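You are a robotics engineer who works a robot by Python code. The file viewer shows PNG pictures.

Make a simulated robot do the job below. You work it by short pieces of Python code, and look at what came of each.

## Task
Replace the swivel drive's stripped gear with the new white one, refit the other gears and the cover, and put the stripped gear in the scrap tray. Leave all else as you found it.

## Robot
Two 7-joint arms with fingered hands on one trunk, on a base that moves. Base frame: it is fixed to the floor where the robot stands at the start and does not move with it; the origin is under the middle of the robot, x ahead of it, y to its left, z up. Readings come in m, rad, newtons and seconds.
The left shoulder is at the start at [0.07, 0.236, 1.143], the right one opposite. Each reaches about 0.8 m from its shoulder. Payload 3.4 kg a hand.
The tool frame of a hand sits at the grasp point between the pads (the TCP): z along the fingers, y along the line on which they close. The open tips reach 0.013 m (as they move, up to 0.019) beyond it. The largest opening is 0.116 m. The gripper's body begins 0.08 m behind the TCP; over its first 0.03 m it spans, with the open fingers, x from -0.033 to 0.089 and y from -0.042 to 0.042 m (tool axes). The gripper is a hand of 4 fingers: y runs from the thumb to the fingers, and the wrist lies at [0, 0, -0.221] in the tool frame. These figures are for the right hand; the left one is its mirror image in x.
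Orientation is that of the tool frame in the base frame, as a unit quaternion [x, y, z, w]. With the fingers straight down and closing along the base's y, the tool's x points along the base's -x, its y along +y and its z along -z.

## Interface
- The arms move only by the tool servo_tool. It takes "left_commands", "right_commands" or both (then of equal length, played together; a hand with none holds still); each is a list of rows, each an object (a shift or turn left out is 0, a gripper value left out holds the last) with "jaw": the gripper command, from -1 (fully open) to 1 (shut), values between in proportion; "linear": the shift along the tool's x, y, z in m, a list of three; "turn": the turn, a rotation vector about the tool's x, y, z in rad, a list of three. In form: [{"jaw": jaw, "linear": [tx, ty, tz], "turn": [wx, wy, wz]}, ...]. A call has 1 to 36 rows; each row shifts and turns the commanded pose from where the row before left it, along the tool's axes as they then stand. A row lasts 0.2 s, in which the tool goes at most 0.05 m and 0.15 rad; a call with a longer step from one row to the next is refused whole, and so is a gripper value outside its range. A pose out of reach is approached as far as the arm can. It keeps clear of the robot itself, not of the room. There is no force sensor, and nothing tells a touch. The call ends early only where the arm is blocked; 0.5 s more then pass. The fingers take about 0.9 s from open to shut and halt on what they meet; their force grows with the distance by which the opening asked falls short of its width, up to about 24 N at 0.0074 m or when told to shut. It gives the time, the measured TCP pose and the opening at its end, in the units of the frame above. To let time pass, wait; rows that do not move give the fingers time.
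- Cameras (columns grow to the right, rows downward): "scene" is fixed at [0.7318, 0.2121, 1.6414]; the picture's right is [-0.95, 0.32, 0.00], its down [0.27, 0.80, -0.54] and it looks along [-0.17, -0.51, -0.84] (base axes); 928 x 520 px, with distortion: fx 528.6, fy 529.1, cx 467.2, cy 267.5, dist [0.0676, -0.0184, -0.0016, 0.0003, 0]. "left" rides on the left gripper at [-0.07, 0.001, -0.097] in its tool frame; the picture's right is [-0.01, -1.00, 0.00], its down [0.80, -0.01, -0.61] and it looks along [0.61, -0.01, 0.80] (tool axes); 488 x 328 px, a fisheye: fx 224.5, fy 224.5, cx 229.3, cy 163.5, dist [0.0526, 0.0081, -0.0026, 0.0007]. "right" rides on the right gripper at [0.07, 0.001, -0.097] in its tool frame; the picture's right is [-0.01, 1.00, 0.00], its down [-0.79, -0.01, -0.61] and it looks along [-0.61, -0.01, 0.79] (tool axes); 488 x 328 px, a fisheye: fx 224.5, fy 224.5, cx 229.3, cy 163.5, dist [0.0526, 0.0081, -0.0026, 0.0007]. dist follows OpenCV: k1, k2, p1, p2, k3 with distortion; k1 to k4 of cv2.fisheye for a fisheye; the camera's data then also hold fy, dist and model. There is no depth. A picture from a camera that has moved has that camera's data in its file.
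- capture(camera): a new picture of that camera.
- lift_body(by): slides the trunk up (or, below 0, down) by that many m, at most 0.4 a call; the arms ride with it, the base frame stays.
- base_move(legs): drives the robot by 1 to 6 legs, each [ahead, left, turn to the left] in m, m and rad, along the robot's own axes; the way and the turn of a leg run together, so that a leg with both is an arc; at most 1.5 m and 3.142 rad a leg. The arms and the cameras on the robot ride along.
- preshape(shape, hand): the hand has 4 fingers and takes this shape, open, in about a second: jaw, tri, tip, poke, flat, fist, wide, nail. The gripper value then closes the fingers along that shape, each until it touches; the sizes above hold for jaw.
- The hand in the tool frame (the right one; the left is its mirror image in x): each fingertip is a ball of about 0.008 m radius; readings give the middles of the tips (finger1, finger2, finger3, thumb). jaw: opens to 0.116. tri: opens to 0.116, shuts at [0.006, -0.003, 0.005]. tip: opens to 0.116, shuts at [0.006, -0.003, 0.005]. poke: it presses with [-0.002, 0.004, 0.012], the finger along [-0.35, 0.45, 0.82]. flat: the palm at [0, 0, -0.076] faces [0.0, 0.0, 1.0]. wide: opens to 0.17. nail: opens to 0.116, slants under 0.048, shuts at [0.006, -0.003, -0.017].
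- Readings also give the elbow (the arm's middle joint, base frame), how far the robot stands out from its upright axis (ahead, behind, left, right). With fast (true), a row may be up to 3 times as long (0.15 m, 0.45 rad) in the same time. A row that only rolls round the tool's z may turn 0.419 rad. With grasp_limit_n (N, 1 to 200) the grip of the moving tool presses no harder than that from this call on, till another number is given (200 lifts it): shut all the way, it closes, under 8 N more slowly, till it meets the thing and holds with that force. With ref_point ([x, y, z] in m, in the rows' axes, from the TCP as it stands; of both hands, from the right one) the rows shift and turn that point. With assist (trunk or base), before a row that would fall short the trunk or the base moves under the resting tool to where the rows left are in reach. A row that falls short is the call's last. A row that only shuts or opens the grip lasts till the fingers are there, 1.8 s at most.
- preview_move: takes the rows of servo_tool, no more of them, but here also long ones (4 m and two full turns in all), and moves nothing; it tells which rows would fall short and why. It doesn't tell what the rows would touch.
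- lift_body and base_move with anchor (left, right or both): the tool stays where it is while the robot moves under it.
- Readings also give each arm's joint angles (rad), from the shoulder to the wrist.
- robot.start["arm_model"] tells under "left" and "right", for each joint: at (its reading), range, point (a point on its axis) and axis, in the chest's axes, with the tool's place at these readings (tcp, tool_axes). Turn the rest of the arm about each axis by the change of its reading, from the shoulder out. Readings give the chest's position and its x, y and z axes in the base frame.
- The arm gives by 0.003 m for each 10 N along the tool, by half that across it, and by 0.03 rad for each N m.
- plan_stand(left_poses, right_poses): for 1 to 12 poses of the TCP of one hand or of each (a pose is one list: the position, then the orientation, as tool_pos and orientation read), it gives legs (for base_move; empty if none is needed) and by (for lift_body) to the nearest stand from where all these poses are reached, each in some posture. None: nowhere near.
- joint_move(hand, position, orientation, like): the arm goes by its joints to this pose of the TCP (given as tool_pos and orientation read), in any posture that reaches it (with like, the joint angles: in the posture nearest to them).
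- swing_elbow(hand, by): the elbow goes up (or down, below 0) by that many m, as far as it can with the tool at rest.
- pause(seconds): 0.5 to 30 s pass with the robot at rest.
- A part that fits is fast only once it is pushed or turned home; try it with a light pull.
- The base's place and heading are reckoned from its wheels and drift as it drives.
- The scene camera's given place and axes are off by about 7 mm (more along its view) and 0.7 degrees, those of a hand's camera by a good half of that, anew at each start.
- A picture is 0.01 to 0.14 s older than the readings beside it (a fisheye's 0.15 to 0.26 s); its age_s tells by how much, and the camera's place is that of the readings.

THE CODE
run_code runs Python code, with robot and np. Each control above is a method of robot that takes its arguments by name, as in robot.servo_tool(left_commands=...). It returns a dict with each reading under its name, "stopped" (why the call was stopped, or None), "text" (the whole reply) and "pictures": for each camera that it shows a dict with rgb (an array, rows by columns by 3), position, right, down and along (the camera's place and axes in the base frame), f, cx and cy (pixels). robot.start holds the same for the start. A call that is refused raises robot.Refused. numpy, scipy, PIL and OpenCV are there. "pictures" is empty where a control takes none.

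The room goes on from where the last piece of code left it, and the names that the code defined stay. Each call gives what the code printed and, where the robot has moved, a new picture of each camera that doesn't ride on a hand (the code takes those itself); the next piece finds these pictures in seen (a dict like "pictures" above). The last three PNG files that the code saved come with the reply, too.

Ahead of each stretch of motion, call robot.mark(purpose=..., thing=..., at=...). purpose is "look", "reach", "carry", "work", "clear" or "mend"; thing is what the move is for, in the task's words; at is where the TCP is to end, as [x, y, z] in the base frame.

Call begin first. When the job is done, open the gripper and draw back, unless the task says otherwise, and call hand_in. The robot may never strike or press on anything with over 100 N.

Request:
begin()

```text
The code runs in /workdir/runs/start0.
t: 0.0
left_tool_pos: [0.4114, -0.013, 0.9772]
left_orientation: [0.0, 1.0, 0.001, -0.002]
left_grip_width: 0.1161
left_shape: jaw
left_fingertips: [[-0.0184, 0.0662, 0.0055], [0.0192, 0.0662, 0.0045], [0.0193, -0.0659, 0.0044], [-0.0191, -0.0666, 0.0049]]
left_joint angles: [1.41, 0.227, -1.236, 1.703, -1.695, 1.885, -0.14]
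left_elbow: [0.3381, 0.27, 1.1078]
right_tool_pos: [0.2761, -0.3855, 0.9831]
right_orientation: [0.0, 1.0, 0.001, -0.001]
right_grip_width: 0.1159
right_shape: jaw
right_fingertips: [[0.0182, 0.0661, 0.0049], [-0.0192, 0.0656, 0.0055], [-0.0192, -0.066, 0.0046], [0.0193, -0.0659, 0.0044]]
right_joint angles: [0.625, 2.3, -0.641, 2.416, 2.056, -1.232, -1.255]
right_elbow: [-0.0116, -0.4515, 1.2946]
trunk travel left (down, up): [-0.65, 0.29]
robot x, y, heading: [0.001, -0.0016, -0.002]
stands out: [0.507, 0.263, 0.331, 0.526]
chest position: [0.0019, -0.0018, 1.1437]
chest axes: [[1.0, 0.0, -0.0019], [0.0, 1.0, 0.0013], [0.0019, -0.0013, 1.0]]
at 0 s; pictures: scene
```

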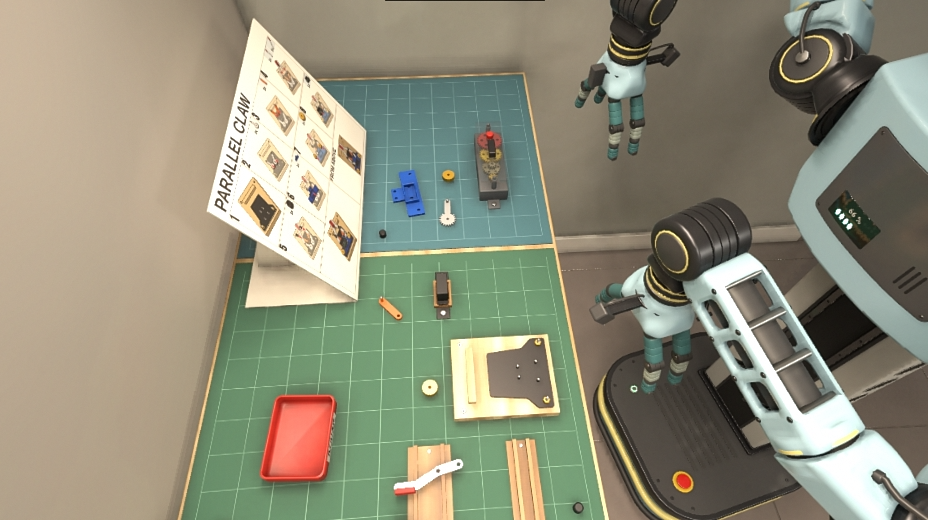

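```python
import numpy as np, cv2
from PIL import Image
print(robot.start.keys())
p=robot.start['pictures']['scene']
print({k:v for k,v in p.items() if k!='rgb'})
print(robot.start['text'])
print(robot.start['arm_model'])
def crop(img,x0,y0,x1,y1,s,name):
    im=Image.fromarray(img[y0:y1,x0:x1]).resize((int((x1-x0)*s),int((y1-y0)*s)),Image.LANCZOS); im.save(name)
crop(p['rgb'],370,100,560,260,6,'a.png')
crop(p['rgb'],190,10,400,320,4,'b.png')
crop(p['rgb'],240,250,620,520,3,'c.png')
```

```text
dict_keys(['stopped', 'text', 't', 'left_tool_pos', 'left_orientation', 'left_grip_width', 'left_shape', 'left_fingertips', 'left_joint angles', 'left_elbow', 'right_tool_pos', 'right_orientation', 'right_grip_width', 'right_shape', 'right_fingertips', 'right_joint angles', 'right_elbow', 'trunk travel left (down, up)', 'robot x, y, heading', 'stands out', 'chest position', 'chest axes', 'pictures', 'arm_model'])
{'position': array([0.7318, 0.2121, 1.6414]), 'right': array([-0.9485,  0.3169,  0.    ]), 'down': array([ 0.2676,  0.801 , -0.5355]), 'along': array([-0.1697, -0.5079, -0.8446]), 'f': 528.6, 'cx': 467.2, 'cy': 267.5, 'fy': 529.1, 'dist': array([ 0.0676, -0.0184, -0.0016,  0.0003,  0.    ]), 'model': 'radial', 'age_s': 0.096}
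t: 0.0
left_tool_pos: [0.4114, -0.013, 0.9772]
left_orientation: [0.0, 1.0, 0.001, -0.002]
left_grip_width: 0.1161
left_shape: jaw
left_fingertips: [[-0.0184, 0.0662, 0.0055], [0.0192, 0.0662, 0.0045], [0.0193, -0.0659, 0.0044], [-0.0191, -0.0666, 0.0049]]
left_joint angles: [1.41, 0.227, -1.236, 1.703, -1.695, 1.885, -0.14]
left_elbow: [0.3381, 0.27, 1.1078]
right_tool_pos: [0.2761, -0.3855, 0.9831]
right_orientation: [0.0, 1.0, 0.001, -0.001]
right_grip_width: 0.1159
right_shape: jaw
right_fingertips: [[0.0182, 0.0661, 0.0049], [-0.0192, 0.0656, 0.0055], [-0.0192, -0.066, 0.0046], [0.0193, -0.0659, 0.0044]]
right_joint angles: [0.625, 2.3, -0.641, 2.416, 2.056, -1.232, -1.255]
right_elbow: [-0.0116, -0.4515, 1.2946]
trunk travel left (down, up): [-0.65, 0.29]
robot x, y, heading: [0.001, -0.0016, -0.002]
stands out: [0.507, 0.263, 0.331, 0.526]
chest position: [0.0019, -0.0018, 1.1437]
chest axes: [[1.0, 0.0, -0.0019], [0.0, 1.0, 0.0013], [0.0019, -0.0013, 1.0]]
{'left': {'at': [1.41005, 0.22724, -1.23569, 1.70379, -1.69384, 1.88426, -0.13998], 'range': [[-1.15192, 2.96706], [-0.40143, 2.56563], [-2.56563, 2.56563], [0.03491, 2.51327], [-2.86234, 2.86234], [-2.00713, 2.00713], [-3.00197, 3.00197]], 'point': [[0.0679, 0.1707, 0.0], [0.0679, 0.2376, -0.0001], [0.1468, 0.2561, -0.0128], [0.3385, 0.2728, -0.034], [0.3797, 0.1843, -0.0071], [0.407, -0.01, 0.0569], [0.4071, -0.0101, 0.0019]], 'axis': [[0.0, -1.0, 0.0013], [0.1582, 0.0013, 0.9874], [-0.962, -0.225, 0.1545], [-0.0763, -0.3217, -0.9438], [-0.1322, 0.9414, -0.3102], [0.9902, 0.1399, 0.0024], [-0.0027, 0.0016, 1.0]], 'slides': [False, False, False, False, False, False, False], 'tcp': [0.4076, -0.0104, -0.1645], 'tool_axes': [[-1.0, -0.0005, -0.0027], [-0.0005, 1.0, -0.0016], [0.0027, -0.0016, -1.0]]}, 'right': {'at':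 [0.6257, 2.29965, -0.64071, 2.41571, 2.0553, -1.23185, -1.25472], 'range': [[-1.15192, 2.96706], [-0.40143, 2.56563], [-2.56563, 2.56563], [0.03491, 2.51327], [-2.86234, 2.86234], [-2.00713, 2.00713], [-3.00197, 3.00197]], 'point': [[0.0679, -0.1677, 0.0004], [0.0679, -0.2346, 0.0005], [0.0358, -0.2957, 0.0448], [-0.0129, -0.4498, 0.1514], [0.0863, -0.444, 0.1319], [0.2714, -0.3835, 0.0637], [0.2715, -0.3836, 0.0087]], 'axis': [[0.0, -1.0, 0.0013], [-0.8095, -0.0008, -0.5871], [-0.391, -0.7452, 0.5401], [0.1327, 0.535, 0.8343], [0.897, 0.2932, -0.3307], [0.3112, -0.9503, 0.0017], [0.0023, -0.001, -1.0]], 'slides': [False, False, False, False, False, False, False], 'tcp': [0.2719, -0.3837, -0.1577], 'tool_axes': [[-1.0, -0.0005, -0.0023], [-0.0005, 1.0, -0.001], [0.0023, -0.001, -1.0]]}}
at 0 s; pictures: a.png, b.png, c.png
```

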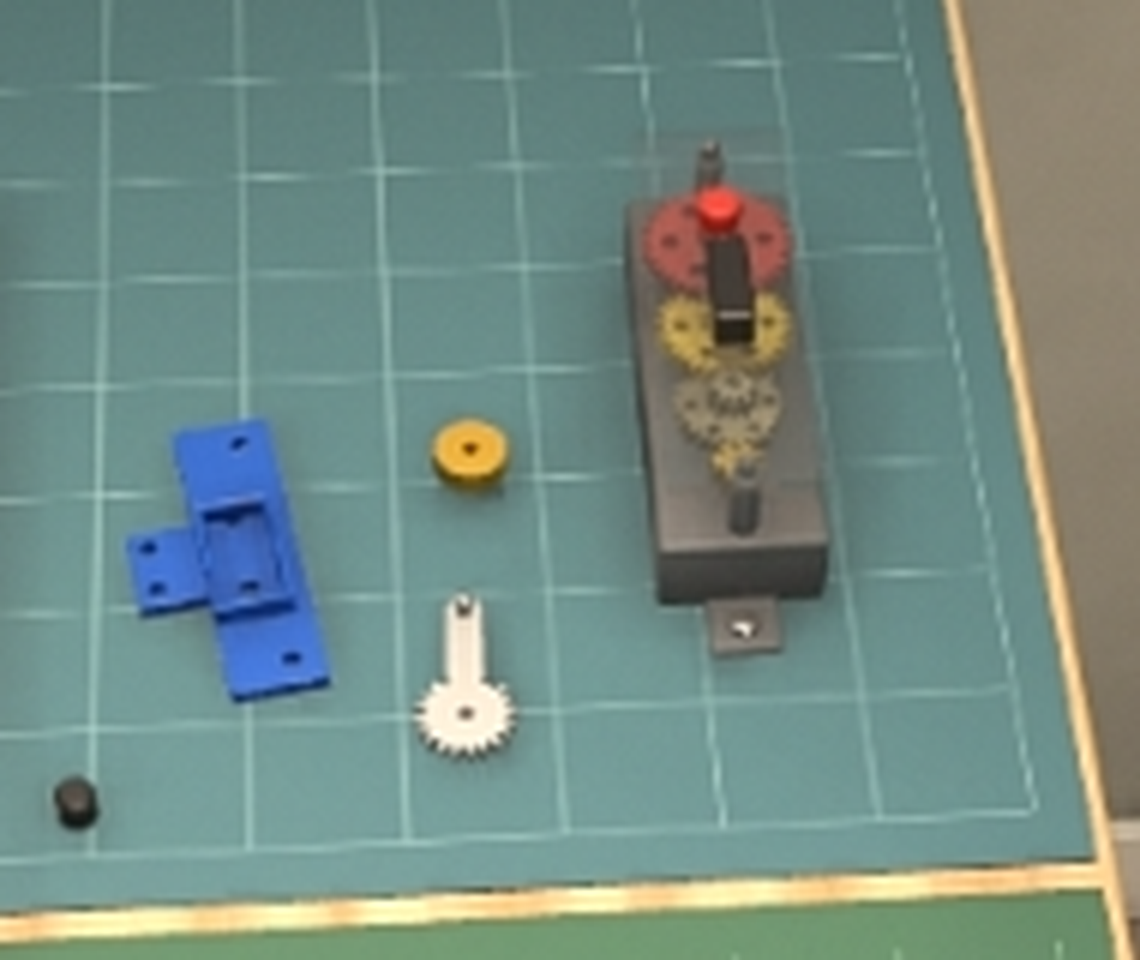

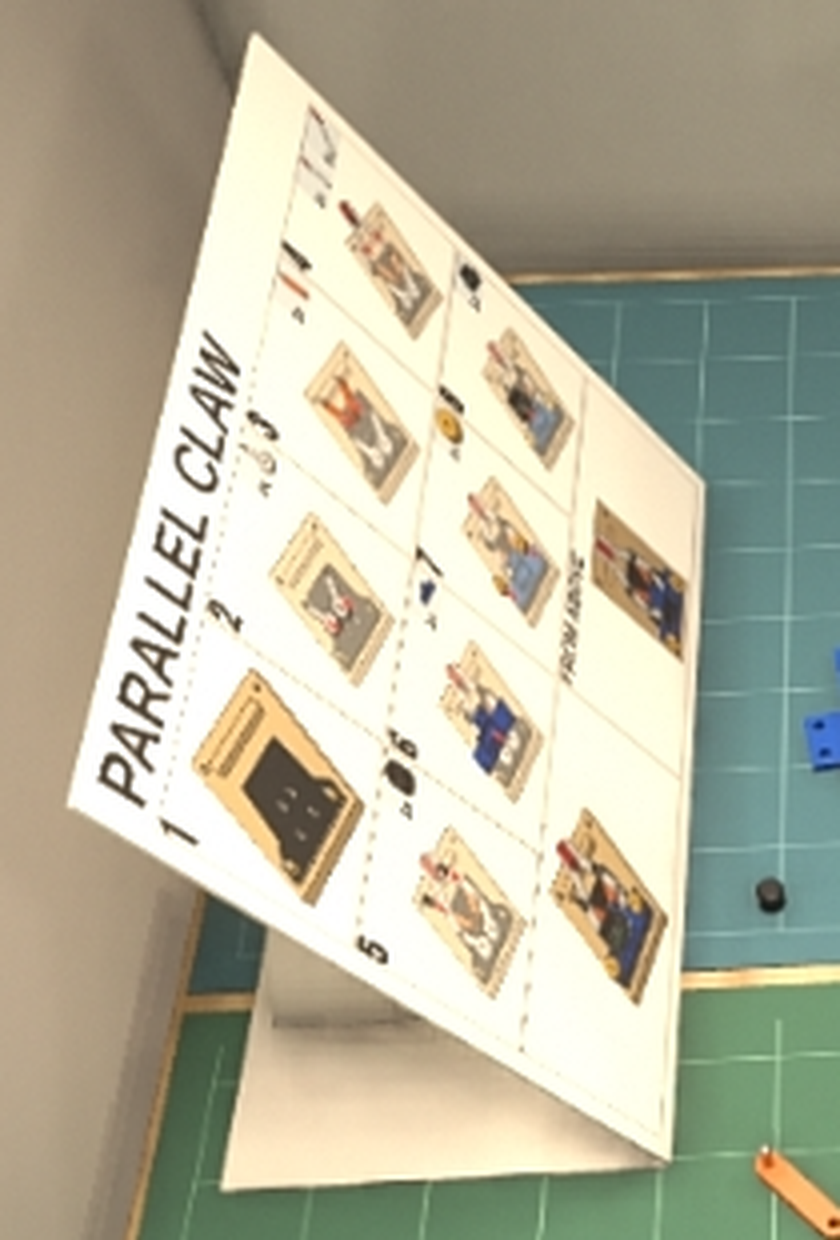

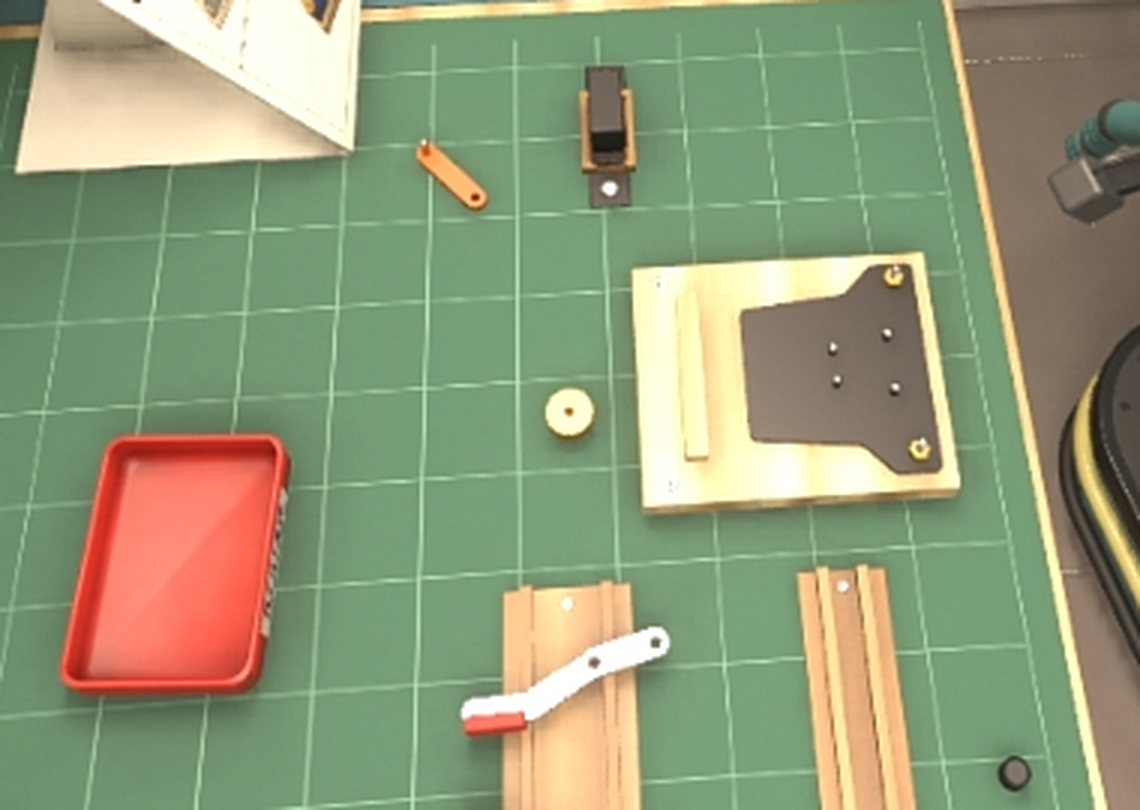

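```python
import pickle
PIC={}
def cap(cam,name=None,s=2):
    r=robot.capture(camera=cam); p=r['pictures'][cam]
    if name:
        PIC[name]=p
        im=Image.fromarray(p['rgb']); 
        im.resize((im.width*s,im.height*s),Image.LANCZOS).save(name+'.png')
    return p
l=cap('left','l0'); r=cap('right','r0'); s=cap('scene','s0')
for q in (l,r): print({k:v for k,v in q.items() if k!='rgb'})
```

```text
{'position': array([ 0.4807, -0.0127,  1.0733]), 'right': array([ 0.0092, -1.    , -0.001 ]), 'down': array([-0.7944, -0.0079,  0.6073]), 'along': array([-0.6073, -0.0048, -0.7945]), 'f': 224.5, 'cx': 229.3, 'cy': 163.5, 'fy': 224.5, 'dist': array([ 0.0526,  0.0081, -0.0026,  0.0007]), 'model': 'fisheye', 'age_s': 0.209}
{'position': array([ 0.2064, -0.3855,  1.0801]), 'right': array([0.0094, 1.    , 0.0027]), 'down': array([ 0.7955, -0.0091,  0.6058]), 'along': array([ 0.6058, -0.0036, -0.7957]), 'f': 224.5, 'cx': 229.3, 'cy': 163.5, 'fy': 224.5, 'dist': array([ 0.0526,  0.0081, -0.0026,  0.0007]), 'model': 'fisheye', 'age_s': 0.246}
at 0 s; pictures: l0.png, r0.png, s0.png
```

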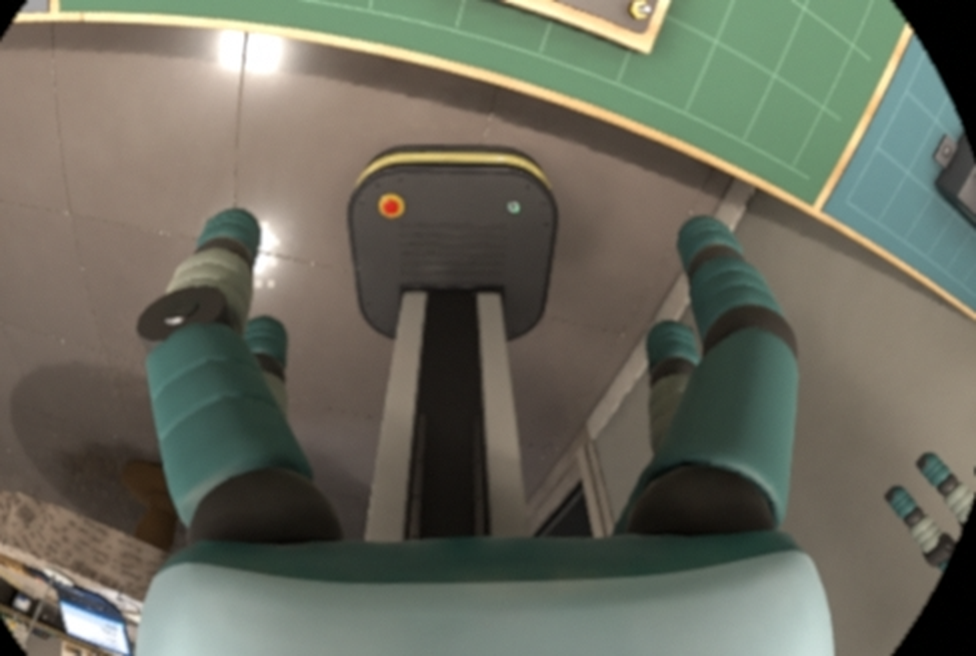

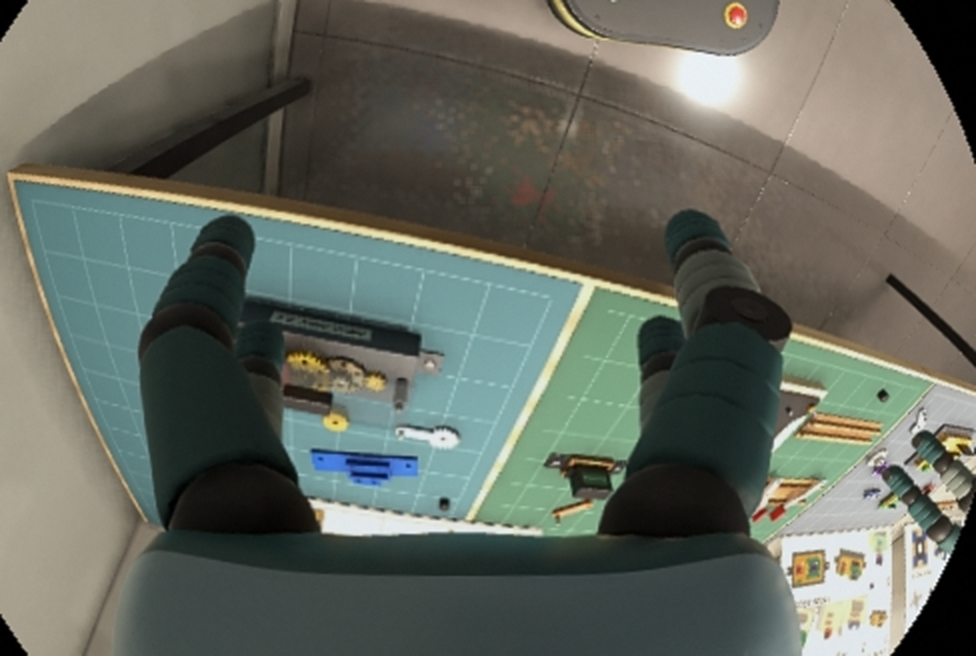

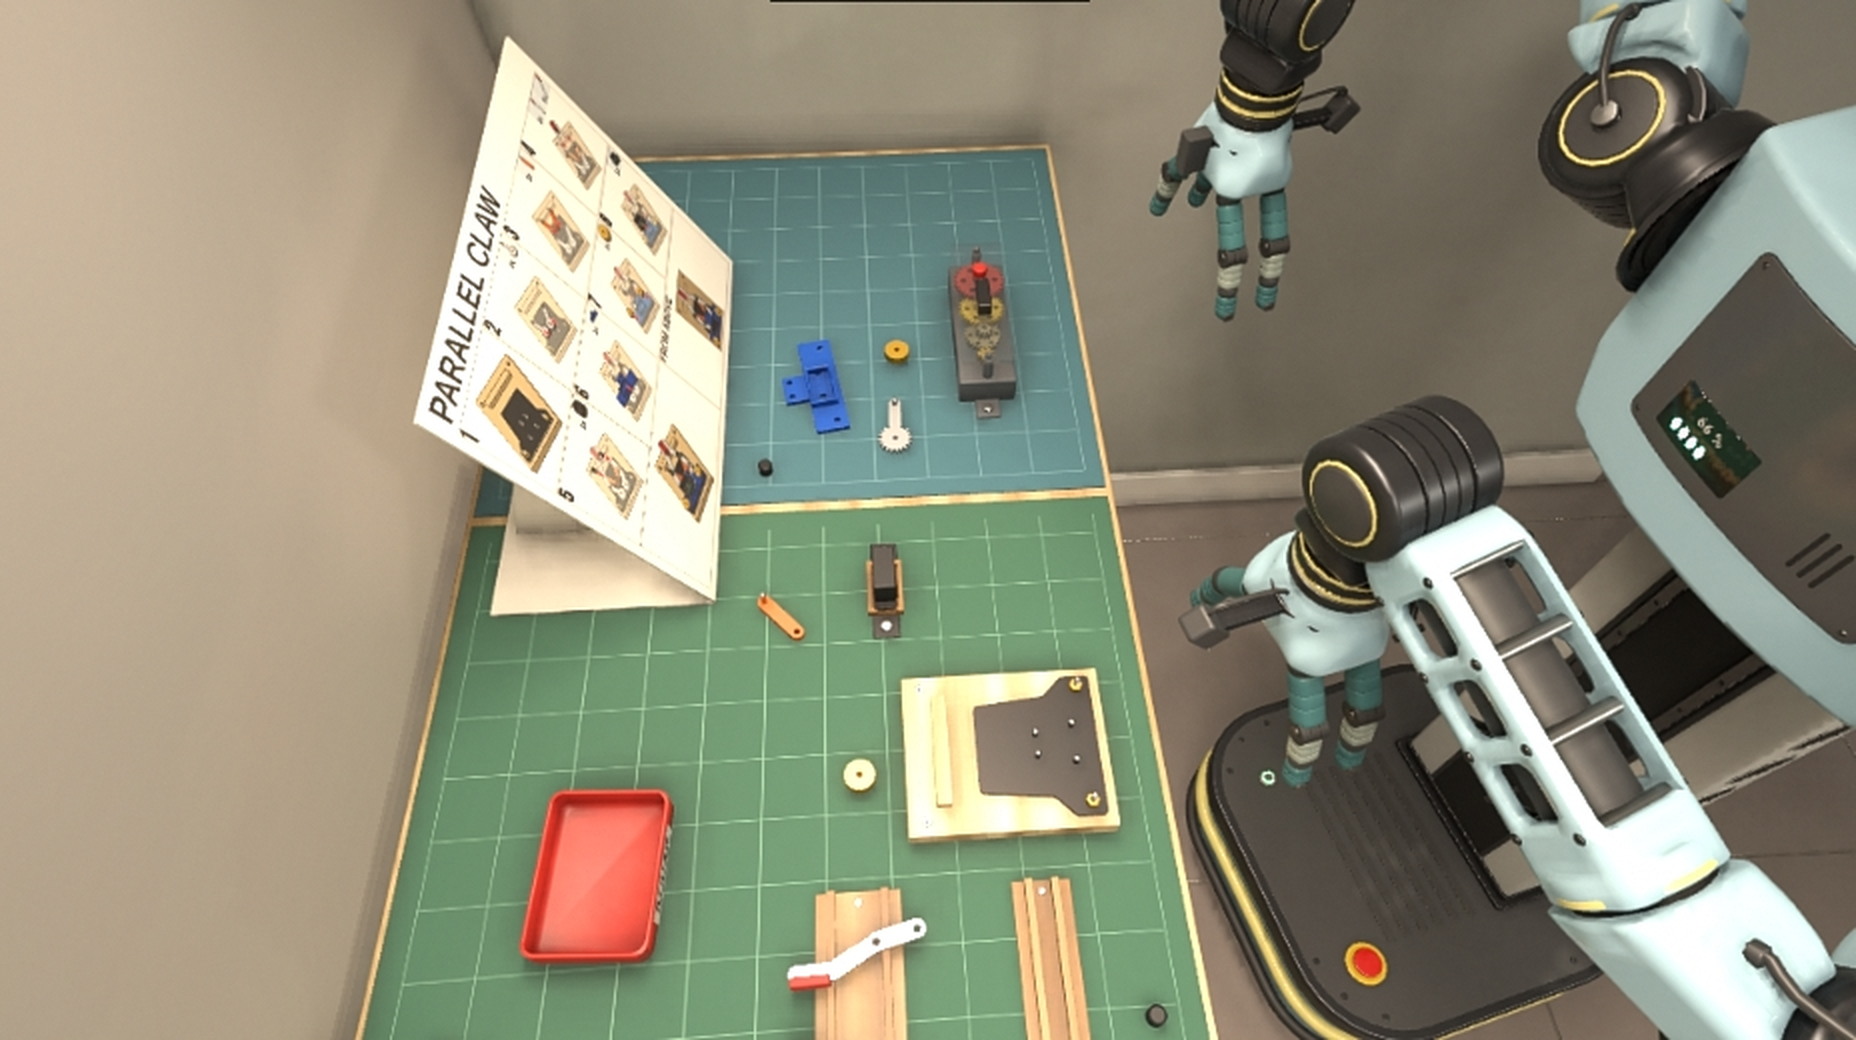

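```python
from scipy.spatial.transform import Rotation as Rot
from scipy.optimize import least_squares
def Kmat(p): return np.array([[p['f'],0,p['cx']],[0,p['fy'],p['cy']],[0,0,1.]])
def Rc(p):
    M=np.array([p['right'],p['down'],p['along']]).T
    u,s,vt=np.linalg.svd(M); return u@vt
def rays(p,uv):
    uv=np.array(uv,float).reshape(-1,1,2)
    if p['model']=='fisheye': n=cv2.fisheye.undistortPoints(uv,Kmat(p),np.array(p['dist'],float)).reshape(-1,2)
    else: n=cv2.undistortPoints(uv,Kmat(p),np.array(p['dist'],float)).reshape(-1,2)
    d=np.c_[n,np.ones(len(n))]@Rc(p).T
    return d/np.linalg.norm(d,axis=1)[:,None]
def onz(p,uv,z):
    d=rays(p,uv); o=np.array(p['position']); t=(z-o[2])/d[:,2]
    return np.squeeze(o+t[:,None]*d)
def proj(p,X):
    X=np.array(X,float).reshape(-1,3); c=(X-np.array(p['position']))@Rc(p)
    k=p['dist']
    if p['model']=='fisheye':
        r=np.hypot(c[:,0],c[:,1]); th=np.arctan2(r,c[:,2]); t2=th*th
        td=th*(1+k[0]*t2+k[1]*t2**2+k[2]*t2**3+k[3]*t2**4); s=td/np.maximum(r,1e-12)
        x=c[:,0]*s; y=c[:,1]*s
    else:
        a=c[:,0]/c[:,2]; b=c[:,1]/c[:,2]; r2=a*a+b*b; g=1+k[0]*r2+k[1]*r2*r2+k[4]*r2**3
        x=a*g+2*k[2]*a*b+k[3]*(r2+2*a*a); y=b*g+k[2]*(r2+2*b*b)+2*k[3]*a*b
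    return np.squeeze(np.c_[p['f']*x+p['cx'],p['fy']*y+p['cy']])
def tri(obs):
    A=np.zeros((3,3)); b=np.zeros(3)
    for p,uv in obs:
        d=rays(p,[uv])[0]; M=np.eye(3)-np.outer(d,d); A+=M; b+=M@np.array(p['position'])
    X=np.linalg.solve(A,b)
    return X,[np.round(proj(p,X)-np.array(uv),1) for p,uv in obs]
np.set_printoptions(precision=4,suppress=True,linewidth=150)
s=PIC['s0'];l=PIC['l0'];r=PIC['r0']
print(tri([(s,(554.5,246)),(l,(409,105)),(r,(294.5,140))]))
print(tri([(s,(524.5,73)),(r,(5,87))]))
print(tri([(s,(382.5,234)),(r,(222,252))]))
print(tri([(s,(447.5,219)),(r,(222,218.5))]))
print(tri([(s,(578,507)),(r,(441,197.5))]))
print(tri([(s,(494,204.5)),(r,(216,181)),(l,(472.5,75))]))
crop(r['rgb'],340,170,488,328,7,'a.png')
crop(r['rgb'],100,130,260,260,7,'b.png')
```

```text
(array([ 0.384 , -0.2897,  0.7952]), [array([ 0.7, -0.1]), array([-2.1,  0.8]), array([-1.8,  2.4])])
(array([ 0.2564, -0.7722,  0.797 ]), [array([0.1, 2.9]), array([-3.5,  1. ])])
(array([ 0.6937, -0.4121,  0.8   ]), [array([1.9, 2.9]), array([-2.1,  1.7])])
(array([ 0.562 , -0.4076,  0.8   ]), [array([1.9, 2.6]), array([-2.5,  2. ])])
(array([0.5379, 0.1478, 0.7977]), [array([1.9, 0.6]), array([-0.9,  0.6])])
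(array([ 0.4611, -0.4142,  0.8007]), [array([2. , 1.8]), array([-2.7,  2.5]), array([-0.5, -0.2])])
at 0 s; pictures: a.png, b.png
```

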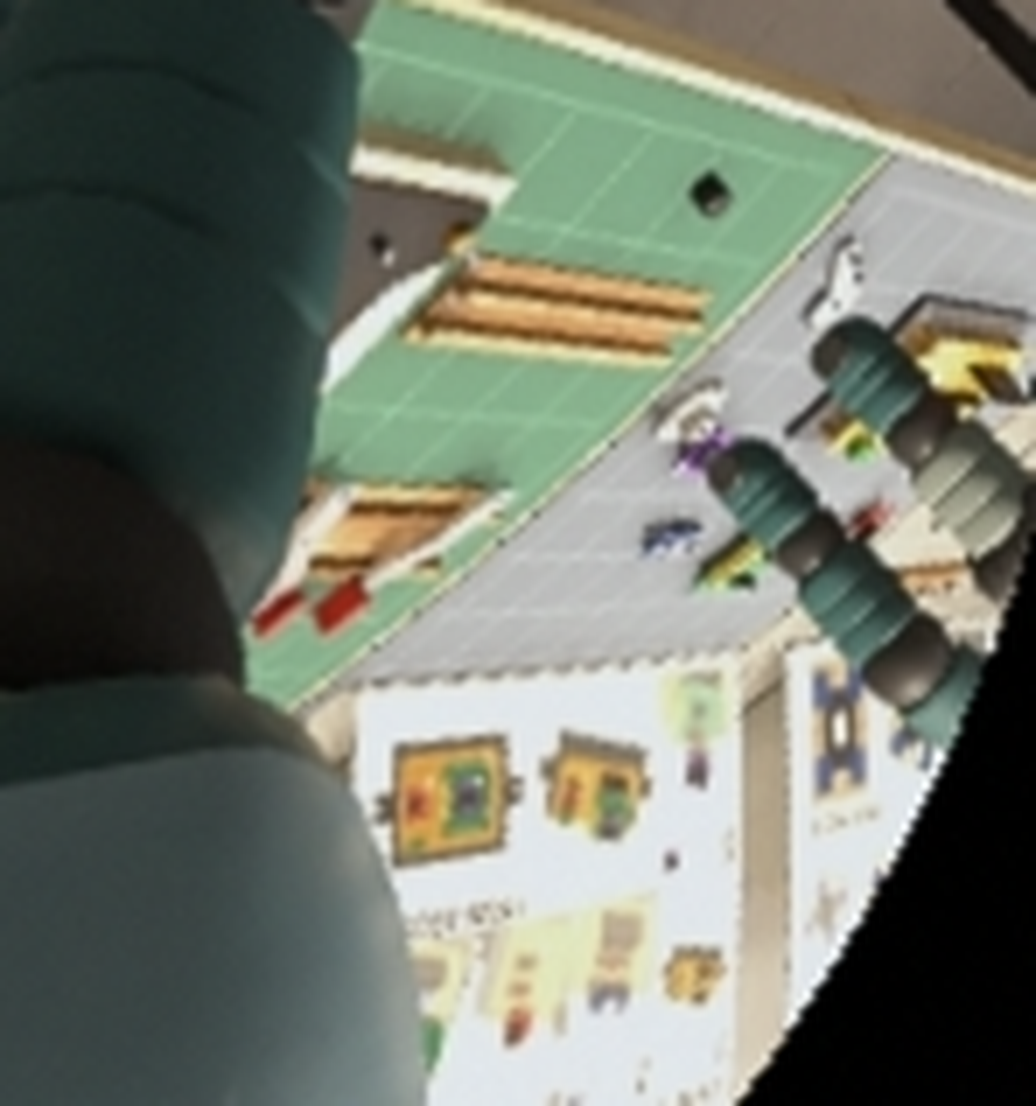

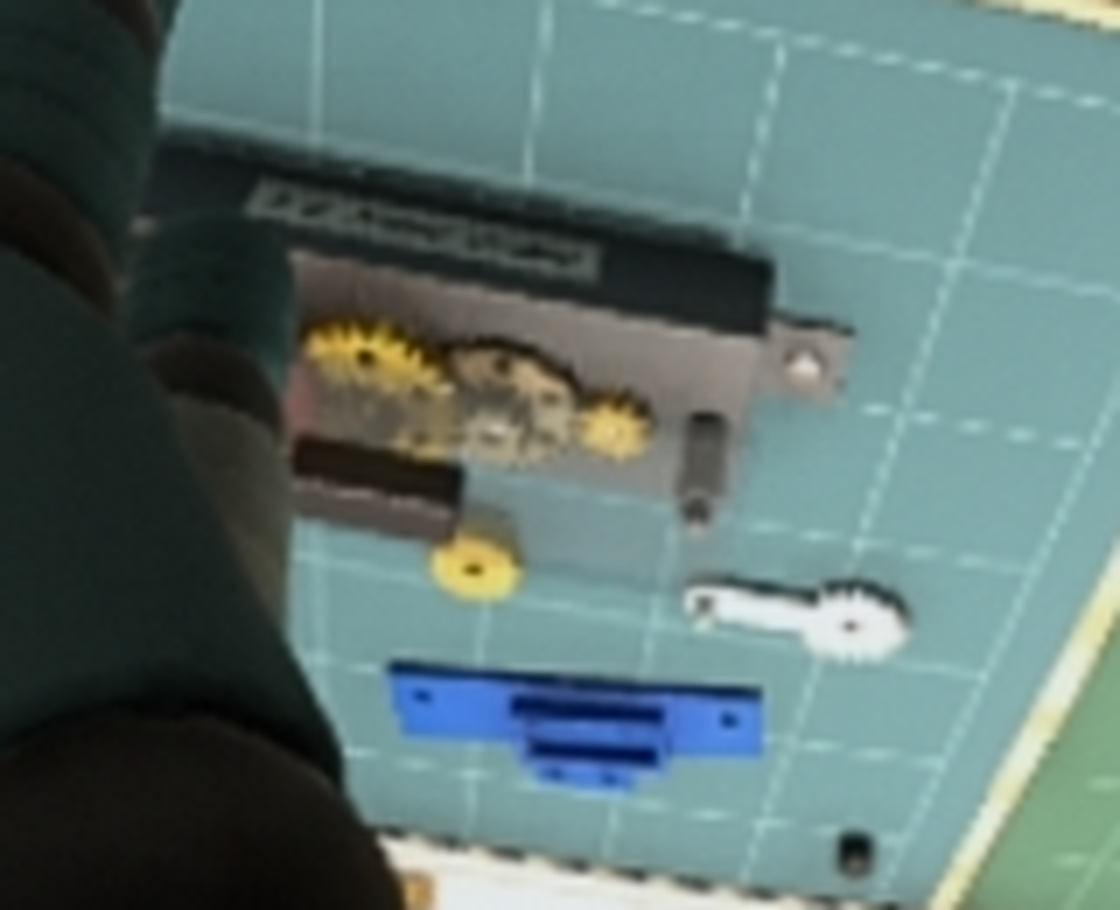

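```python
def ortho(p,c,w,h,z,res=0.001,ang=0.0):
    # picture: up = +u (bench depth), right = -v
    u=np.array([np.cos(ang),np.sin(ang)]); v=np.array([-np.sin(ang),np.cos(ang)])
    W=int(w/res);H=int(h/res)
    jj,ii=np.meshgrid(np.arange(W),np.arange(H))
    P=np.array(c[:2])[None,None]+((H/2-ii)*res)[...,None]*u+((W/2-jj)*res)[...,None]*v
    X=np.concatenate([P,np.full((H,W,1),z)],-1).reshape(-1,3)
    uv=proj(p,X).reshape(H,W,2).astype(np.float32)
    return cv2.remap(p['rgb'],uv[...,0],uv[...,1],cv2.INTER_CUBIC)
ANG=np.radians(-15)
Image.fromarray(ortho(s,(0.7,-0.2),1.4,0.8,0.797,0.001,ANG)).save('a.png')
Image.fromarray(ortho(r,(0.85,0.1),2.0,0.9,0.797,0.0013,ANG)).save('b.png')
for n,pp,uv in [('wg',r,(439,229)),('w2',r,(460,210)),('tray',s,(299,438)),('cream',s,(430,387))]:
    print(n,onz(pp,[uv],0.80))
crop(s['rgb'],310,385,350,490,10,'c.png')
im=Image.open('c.png').rotate(-90,expand=True); im.save('c.png')
```

```text
wg [0.6843 0.2657 0.8   ]
w2 [0.6021 0.3005 0.8   ]
tray [ 0.9092 -0.0798  0.8   ]
cream [ 0.6945 -0.0927  0.8   ]
at 0 s; pictures: a.png, b.png, c.png
```

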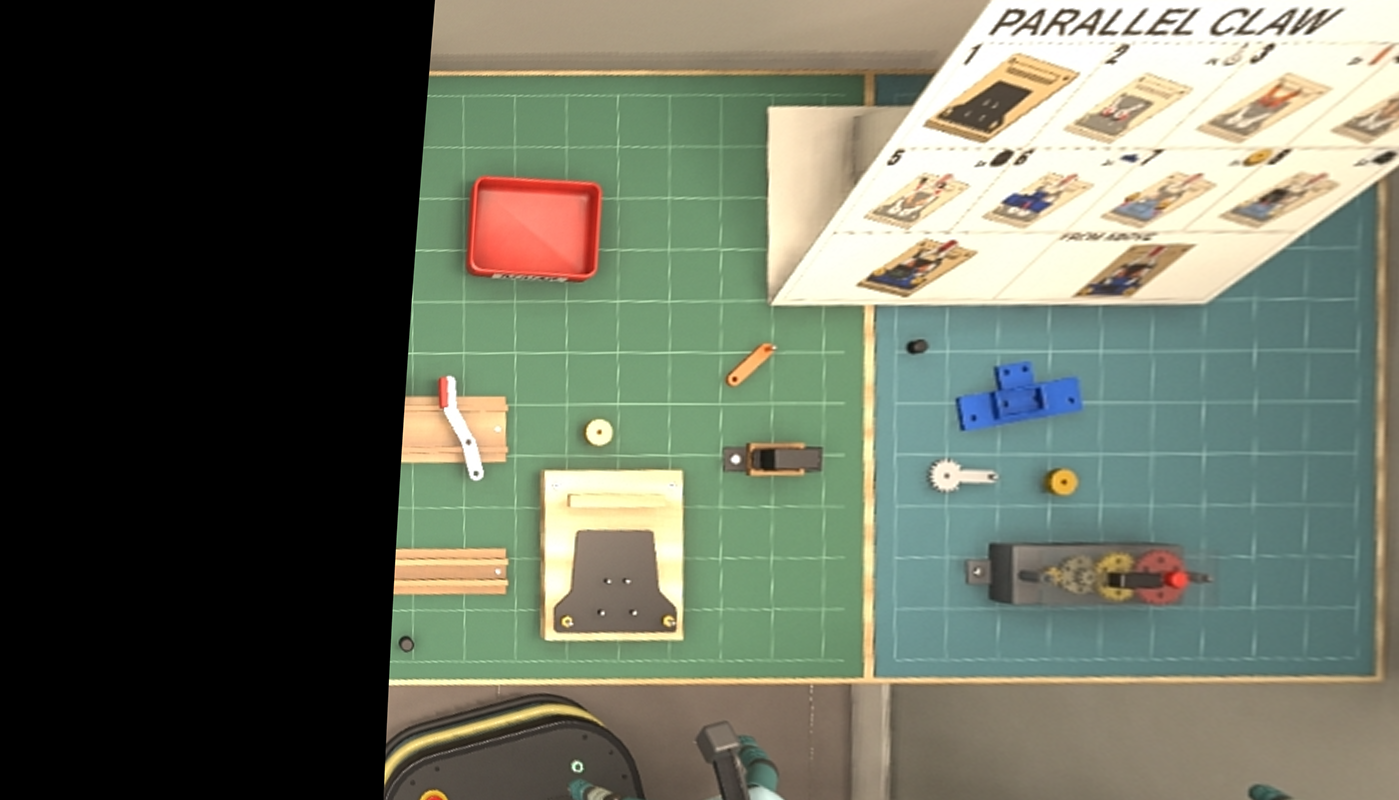

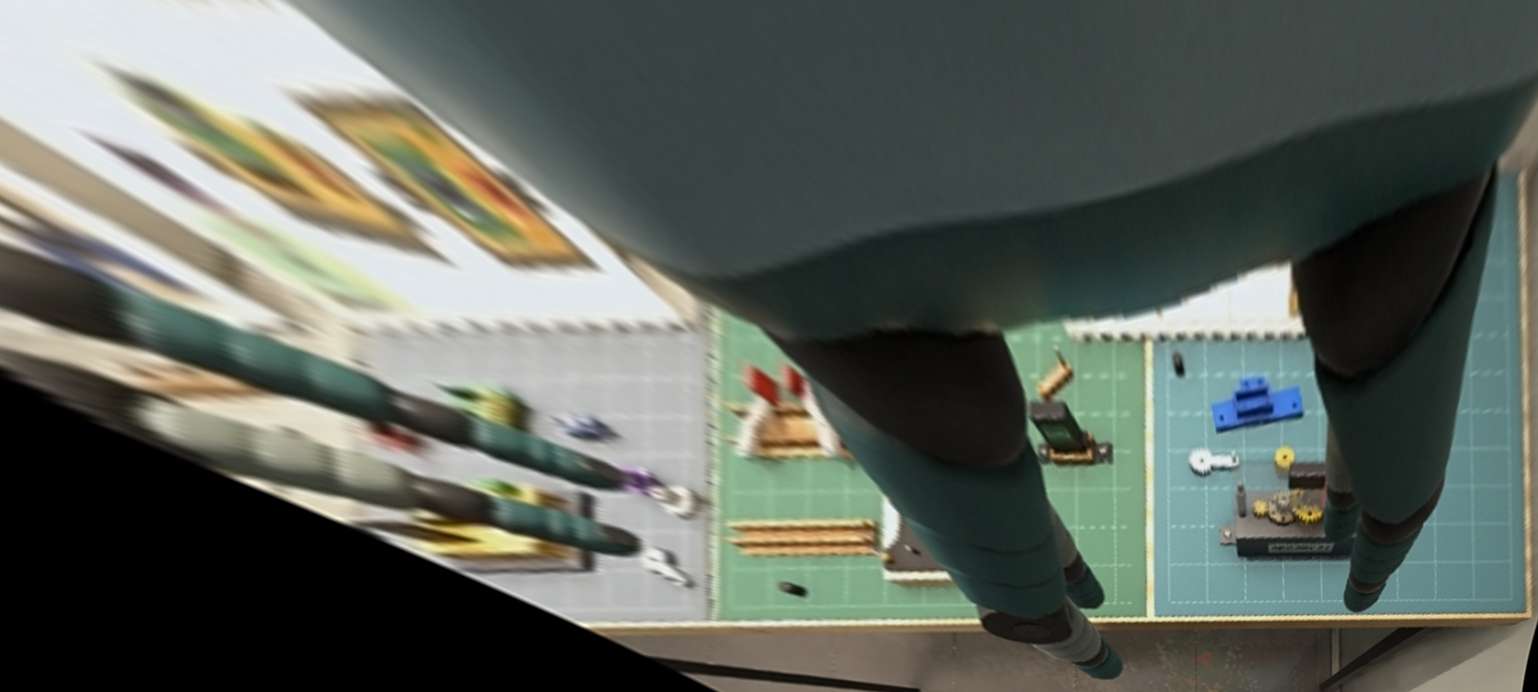

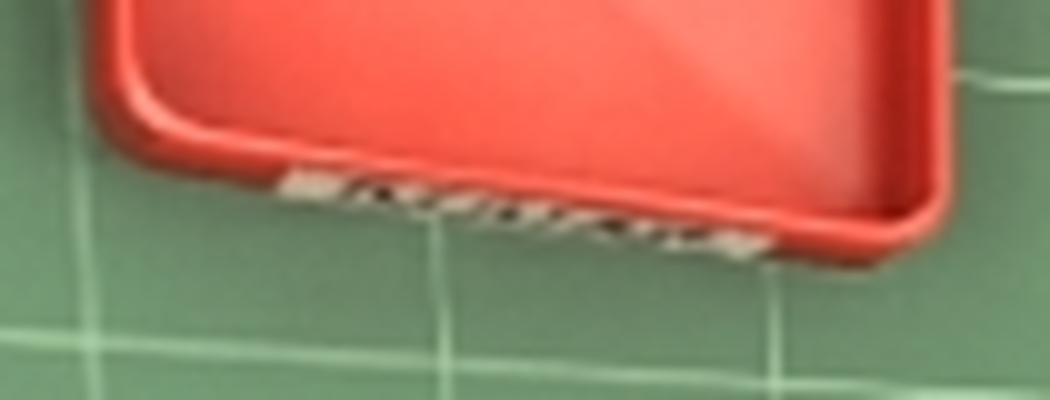

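```python
O=np.array([0.384,-0.290]); U=np.array([np.cos(ANG),np.sin(ANG)]); V=np.array([-np.sin(ANG),np.cos(ANG)])
def B(u,v,z): return np.r_[O+u*U+v*V,z]
def toB(X): return np.array([(X[:2]-O)@U,(X[:2]-O)@V,X[2]])
def Rdown(yaw): return Rot.from_euler('z',yaw).as_matrix()@np.diag([-1.,1,-1])
def pose(p,R): return list(map(float,p))+list(map(float,Rot.from_matrix(R).as_quat()))
for n,a,b in [('pinion',(370+735/6,100+458/6),(100+612/7,130+430/7)),('beige top',(370+735/6,100+382/6),(100+497/7,130+430/7)),
              ('post top',(370+748/6,100+470/6),(100+695/7,130+520/7)),('box corner',(370+828/6,100+542/6),(100+765/7,130+335/7)),
              ('handle near top',(370+752/6,100+314/6),(100+460/7,130+502/7)),('handle far top',(370+718/6,100+314/6),(100+452/7,130+540/7))]:
    X,e=tri([(s,a),(r,b)]); print(n,X,toB(X),e)
d=np.radians
RP=[pose(B(0.108,-0.23,0.88),Rdown(d(-105))),pose(B(0.108,-0.262,0.95),Rdown(d(-105))),pose(B(0.2,-0.32,0.81),Rdown(d(-105))),pose(B(0.11,-0.42,0.82),Rdown(d(-105)))]
LP=[pose(B(0.108,-0.195,0.84),Rdown(d(75))),pose(B(0.108,-0.195,0.92),Rdown(d(75))),pose(B(0.146,0.615,0.81),Rdown(d(75)))]
print(robot.plan_stand(left_poses=LP,right_poses=RP)['text'])
print(robot.plan_stand(right_poses=RP)['text'])
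print(robot.plan_stand(left_poses=LP[2:],right_poses=RP)['text'])
```

```text
pinion [ 0.4513 -0.4567  0.8348] [ 0.1082 -0.1436  0.8348] [array([1.5, 2.3]), array([-2.8,  2.2])]
beige top [ 0.4432 -0.4804  0.8437] [ 0.1064 -0.1686  0.8437] [array([1.5, 2.6]), array([-3.2,  2.4])]
post top [ 0.4565 -0.4352  0.8555] [ 0.1076 -0.1215  0.8555] [array([1.1, 1.7]), array([-2.1,  1.6])]
box corner [ 0.4309 -0.421   0.8255] [ 0.0792 -0.1144  0.8255] [array([1.5, 1.8]), array([-2.5,  2. ])]
handle near top [ 0.4376 -0.4824  0.8708] [ 0.1016 -0.172   0.8708] [array([1.6, 3. ]), array([-3.7,  2.8])]
handle far top [ 0.4485 -0.4861  0.8712] [ 0.1131 -0.1727  0.8712] [array([1.4, 2.9]), array([-3.4,  2.5])]
legs: [[0.225, -0.225, 0.0], [0.0, 0.0, -0.524]]
by: 0.0
legs: [[0.075, -0.15, 0.0]]
by: 0.0
legs: [[0.225, -0.075, 0.0]]
by: 0.0
at 0 s; pictures: scene
```

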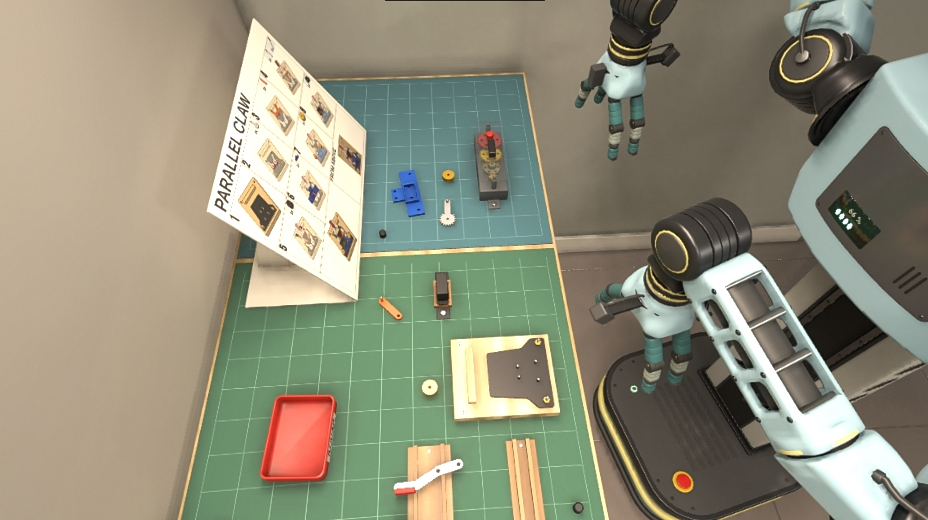

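```python
AM=robot.start['arm_model']
def fk(hand,q):
    m=AM[hand]; R=np.eye(3); t=np.zeros(3); pts=[]; axs=[]
    for i in range(7):
        a=np.array(m['axis'][i]); a=a/np.linalg.norm(a); p=np.array(m['point'][i])
        pts.append(R@p+t); axs.append(R@a)
        Ri=Rot.from_rotvec(a*(q[i]-m['at'][i])).as_matrix()
        t=R@(p-Ri@p)+t; R=R@Ri
    return R@np.array(m['tcp'])+t, R@np.array(m['tool_axes']).T, np.array(pts), np.array(axs)
def ik(hand,p,R,q0,stand,wq=0.003):
    x,y,h,z=stand; Rb=Rot.from_euler('z',h).as_matrix(); c=np.array([x,y,z])
    pc=Rb.T@(p-c); Rc_=Rb.T@R; rg=np.array(AM[hand]['range'])
    def f(q):
        P,Q,_,_=fk(hand,q); return np.r_[P-pc,0.2*Rot.from_matrix(Rc_.T@Q).as_rotvec(),wq*(q-q0)]
    o=least_squares(f,np.clip(q0,rg[:,0]+1e-3,rg[:,1]-1e-3),bounds=(rg[:,0],rg[:,1]))
    P,Q,pts,_=fk(hand,o.x)
    return o.x,np.linalg.norm(o.fun[:6]),Rb@pts[3]+c
q0={'left':np.array(robot.start['left_joint angles']),'right':np.array(robot.start['right_joint angles'])}
def test(stand):
    print('stand',stand,'bench',toB(np.r_[stand[:2],0]))
    for hand,n,p,yaw in [('right','handle',B(.108,-.195,.865),-105),('right','handle',B(.108,-.195,.865),75),('right','aside',B(.19,-.28,.81),-105),('right','aside2',B(.11,-.38,.81),-105),('right','green',B(.09,.08,.81),-105),
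        ('left','beige',B(.108,-.169,.84),75),('left','beige',B(.108,-.169,.84),-105),('left','white',B(.146,.615,.81),75),('left','white',B(.146,.615,.81),-105),('left','tray',B(.43,.339,.83),0)]:
        q,e,el=ik(hand,p,Rdown(d(yaw)),q0[hand],stand)
        print(' ',hand,n,yaw,np.round(q,2),'err %.4f'%e,'elbow',toB(el))
test((0.2,-0.17,d(-30),1.143))
test((0.17,-0.15,d(-40),1.143))
```

```text
stand (0.2, -0.17, np.float64(-0.5235987755982988), 1.143) bench [-0.2088  0.0683  0.    ]
  right handle -105 [-0.82  2.57  0.55  2.18  1.87 -0.82  0.9 ] err 0.0003 elbow [-0.0549 -0.3568  1.2873]
  right handle 75 [-0.83  2.57  0.55  2.19  1.87 -0.82 -2.24] err 0.0002 elbow [-0.0548 -0.3568  1.2872]
  right aside -105 [-1.1   2.57  0.54  1.71  1.99 -0.82  0.49] err 0.0003 elbow [-0.0246 -0.3652  1.2308]
  right aside2 -105 [ 0.7   1.24 -0.92  1.86  1.28 -1.47  0.29] err 0.0002 elbow [-0.1864 -0.4404  1.0704]
  right green -105 [ 0.75 -0.01 -1.32  1.79  0.78 -1.91  1.29] err 0.0002 elbow [-0.0104 -0.1961  0.9492]
  left beige 75 [ 1.05 -0.24 -1.32  1.3  -2.16  1.76  1.68] err 0.0001 elbow [0.116  0.133  1.0209]
  left beige -105 [ 1.3  -0.2  -1.56  1.3  -1.85  1.56 -1.37] err 0.0001 elbow [0.1403 0.1341 1.0724]
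  left white 75 [ 1.34  2.09 -1.81  1.72 -1.52  1.13 -0.13] err 0.0001 elbow [-0.1225  0.5516  1.1608]
  left white -105 [ 0.98  2.07 -1.62  1.85 -1.57  0.95 -3.  ] err 0.0288 elbow [-0.1029  0.5483  1.2002]
  left tray 0 [ 1.19  0.93 -1.25  1.09 -1.78  1.49 -0.91] err 0.0001 elbow [0.1408 0.4303 1.0832]
stand (0.17, -0.15, np.float64(-0.6981317007977318), 1.143) bench [-0.2429  0.0798  0.    ]
  right handle -105 [-1.15  2.57  0.93  1.93  1.78 -1.03  0.76] err 0.0172 elbow [-0.1288 -0.3751  1.2269]
  right handle 75 [-1.15  2.57  0.93  1.93  1.78 -1.03 -2.38] err 0.0173 elbow [-0.1288 -0.3751  1.2269]
  right aside -105 [-1.15  2.57  0.71  1.68  1.89 -0.76  0.42] err 0.0605 elbow [-0.1305 -0.3782  1.2217]
  right aside2 -105 [-1.15  2.57  0.54  1.51  2.1  -0.86  0.11] err 0.0010 elbow [-0.1327 -0.381   1.2181]
  right green -105 [ 0.88 -0.18 -1.38  1.53  0.86 -1.8   1.12] err 0.0002 elbow [-0.0606 -0.1801  0.9795]
  left beige 75 [ 1.05 -0.03 -1.24  1.38 -2.16  1.77  1.7 ] err 0.0001 elbow [0.1223 0.132  1.0157]
  left beige -105 [ 1.3   0.02 -1.52  1.38 -1.85  1.57 -1.35] err 0.0001 elbow [0.1484 0.1331 1.0708]
  left white 75 [ 1.42  2.25 -1.88  1.67 -1.51  1.14 -0.18] err 0.0001 elbow [-0.1209  0.5382  1.1568]
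  left white -105 [ 1.09  2.22 -1.78  1.83 -1.57  0.93 -3.  ] err 0.0341 elbow [-0.099   0.5341  1.2036]
  left tray 0 [ 1.15  1.12 -1.24  1.08 -1.71  1.45 -0.93] err 0.0001 elbow [0.1397 0.4227 1.093 ]
at 0 s; pictures: none, as the robot has not moved
```

```python
print('leg R',toB(onz(r,[(154,43)],0)),'leg L',toB(onz(r,[(445,139)],0)))
print('skirt',toB(onz(r,[(147,20)],0)),toB(onz(r,[(140,90)],0)),toB(onz(s,[(600,251)],0)),toB(onz(s,[(790,241)],0)))
print('table end',toB(onz(s,[(524,72),(330,79)],0.797)[0]))
for uv in [(175,110),(278,110),(229,73)]: print('base',onz(l,[uv],0.25))
test((0.213,-0.10,d(-42),1.143))
test((0.21,-0.11,d(-38),1.143))
```

```text
leg R [ 0.052  -0.4466  0.    ] leg L [0.0302 1.5656 0.    ]
skirt [-0.0502 -0.4954  0.    ] [ 0.3026 -0.4936  0.    ] [-0.3564 -0.5063 -0.    ] [-1.0593 -0.506   0.    ]
table end [ 0.0014 -0.513   0.797 ]
base [0.1196 0.2029 0.25  ]
base [ 0.1228 -0.2101  0.25  ]
base [ 0.2678 -0.0127  0.25  ]
stand (0.213, -0.1, np.float64(-0.7330382858376184), 1.143) bench [-0.2143  0.1393  0.    ]
  right handle -105 [-1.07  2.57  0.79  1.89  1.87 -1.    0.59] err 0.0003 elbow [-0.1239 -0.3179  1.2423]
  right handle 75 [-1.07  2.57  0.79  1.89  1.87 -1.   -2.55] err 0.0003 elbow [-0.1238 -0.3179  1.2421]
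  right aside -105 [-1.15  2.57  0.66  1.6   1.97 -0.79  0.26] err 0.0447 elbow [-0.1186 -0.3233  1.2205]
  right aside2 -105 [-1.13  2.57  0.42  1.41  2.26 -0.84 -0.13] err 0.0002 elbow [-0.1235 -0.3264  1.2204]
  right green -105 [ 0.82  0.01 -1.34  1.77  0.84 -1.87  1.08] err 0.0002 elbow [-0.0671 -0.1719  0.9613]
  left beige 75 [ 1.12 -0.22 -1.29  1.12 -2.13  1.7   1.71] err 0.0001 elbow [0.1273 0.1343 1.0378]
  left beige -105 [ 1.31 -0.19 -1.52  1.12 -1.85  1.55 -1.36] err 0.0001 elbow [0.1445 0.1335 1.0759]
  left white 75 [ 1.36  2.43 -1.89  1.96 -1.6   1.09 -0.01] err 0.0001 elbow [-0.1221  0.5827  1.1725]
  left white -105 [ 1.1   2.37 -1.83  2.02 -1.57  0.91 -3.  ] err 0.0153 elbow [-0.0931  0.5811  1.2157]
  left tray 0 [ 1.13  1.21 -1.27  1.36 -1.7   1.43 -0.7 ] err 0.0001 elbow [0.1677 0.4872 1.0979]
stand (0.21, -0.11, np.float64(-0.6632251157578453), 1.143) bench [-0.2147  0.1288  0.    ]
  right handle -105 [-0.94  2.57  0.64  1.98  1.92 -0.91  0.63] err 0.0003 elbow [-0.1062 -0.318   1.2656]
  right handle 75 [-0.94  2.57  0.64  1.98  1.92 -0.91 -2.51] err 0.0002 elbow [-0.1061 -0.318   1.2654]
  right aside -105 [-1.15  2.57  0.62  1.58  2.01 -0.82  0.28] err 0.0252 elbow [-0.0874 -0.3266  1.2197]
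  right aside2 -105 [-1.02  2.57  0.23  1.53  2.35 -0.74 -0.14] err 0.0002 elbow [-0.1039 -0.3286  1.2427]
  right green -105 [ 0.8   0.05 -1.32  1.81  0.83 -1.88  1.14] err 0.0002 elbow [-0.0524 -0.1794  0.9574]
  left beige 75 [ 1.13 -0.28 -1.31  1.08 -2.12  1.69  1.68] err 0.0001 elbow [0.1161 0.1351 1.0416]
  left beige -105 [ 1.31 -0.25 -1.53  1.09 -1.85  1.54 -1.4 ] err 0.0002 elbow [0.1319 0.1348 1.0769]
  left white 75 [ 1.35  2.32 -1.86  1.93 -1.59  1.1   0.  ] err 0.0001 elbow [-0.1239  0.5869  1.17  ]
  left white -105 [ 1.11  2.27 -1.78  1.99 -1.57  0.95 -3.  ] err 0.0141 elbow [-0.1011  0.5854  1.206 ]
  left tray 0 [ 1.15  1.09 -1.25  1.28 -1.74  1.46 -0.74] err 0.0001 elbow [0.1607 0.4769 1.0889]
at 0 s; pictures: none, as the robot has not moved
```

```python
robot.mark(purpose="reach",thing="swivel drive's cover",at=list(map(float,B(.108,-.195,.865))))
R_=robot.base_move(legs=[[0.233,-0.058,-0.63]])
print(R_['text'])
ST=R_
l=cap('left','l1'); r=cap('right','r1'); s=cap('scene','s1',1)
```

```text
t: 2.5
left_tool_pos: [0.5255, -0.3796, 0.9773]
left_orientation: [0.311, 0.951, 0.002, -0.001]
left_grip_width: 0.1161
left_shape: jaw
left_fingertips: [[-0.0184, 0.0662, 0.0055], [0.0192, 0.0662, 0.0045], [0.0193, -0.0659, 0.0044], [-0.0191, -0.0666, 0.0049]]
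left_joint angles: [1.41, 0.227, -1.236, 1.702, -1.693, 1.885, -0.14]
left_elbow: [0.6373, -0.108, 1.1081]
right_tool_pos: [0.1939, -0.6007, 0.9823]
right_orientation: [0.31, 0.951, 0.003, -0.001]
right_grip_width: 0.1159
right_shape: jaw
right_fingertips: [[0.0182, 0.0661, 0.0049], [-0.0192, 0.0656, 0.0055], [-0.0192, -0.066, 0.0046], [0.0193, -0.0659, 0.0044]]
right_joint angles: [0.625, 2.299, -0.641, 2.416, 2.056, -1.232, -1.255]
right_elbow: [-0.072, -0.4844, 1.2925]
trunk travel left (down, up): [-0.65, 0.29]
robot x, y, heading: [0.2034, -0.1241, -0.633]
stands out: [0.508, 0.263, 0.331, 0.527]
chest position: [0.202, -0.129, 1.1418]
chest axes: [[0.8063, -0.5916, -0.0025], [0.5916, 0.8063, 0.0018], [0.0009, -0.0029, 1.0]]
at 3 s; pictures: scene, l1.png, r1.png, s1.png
```

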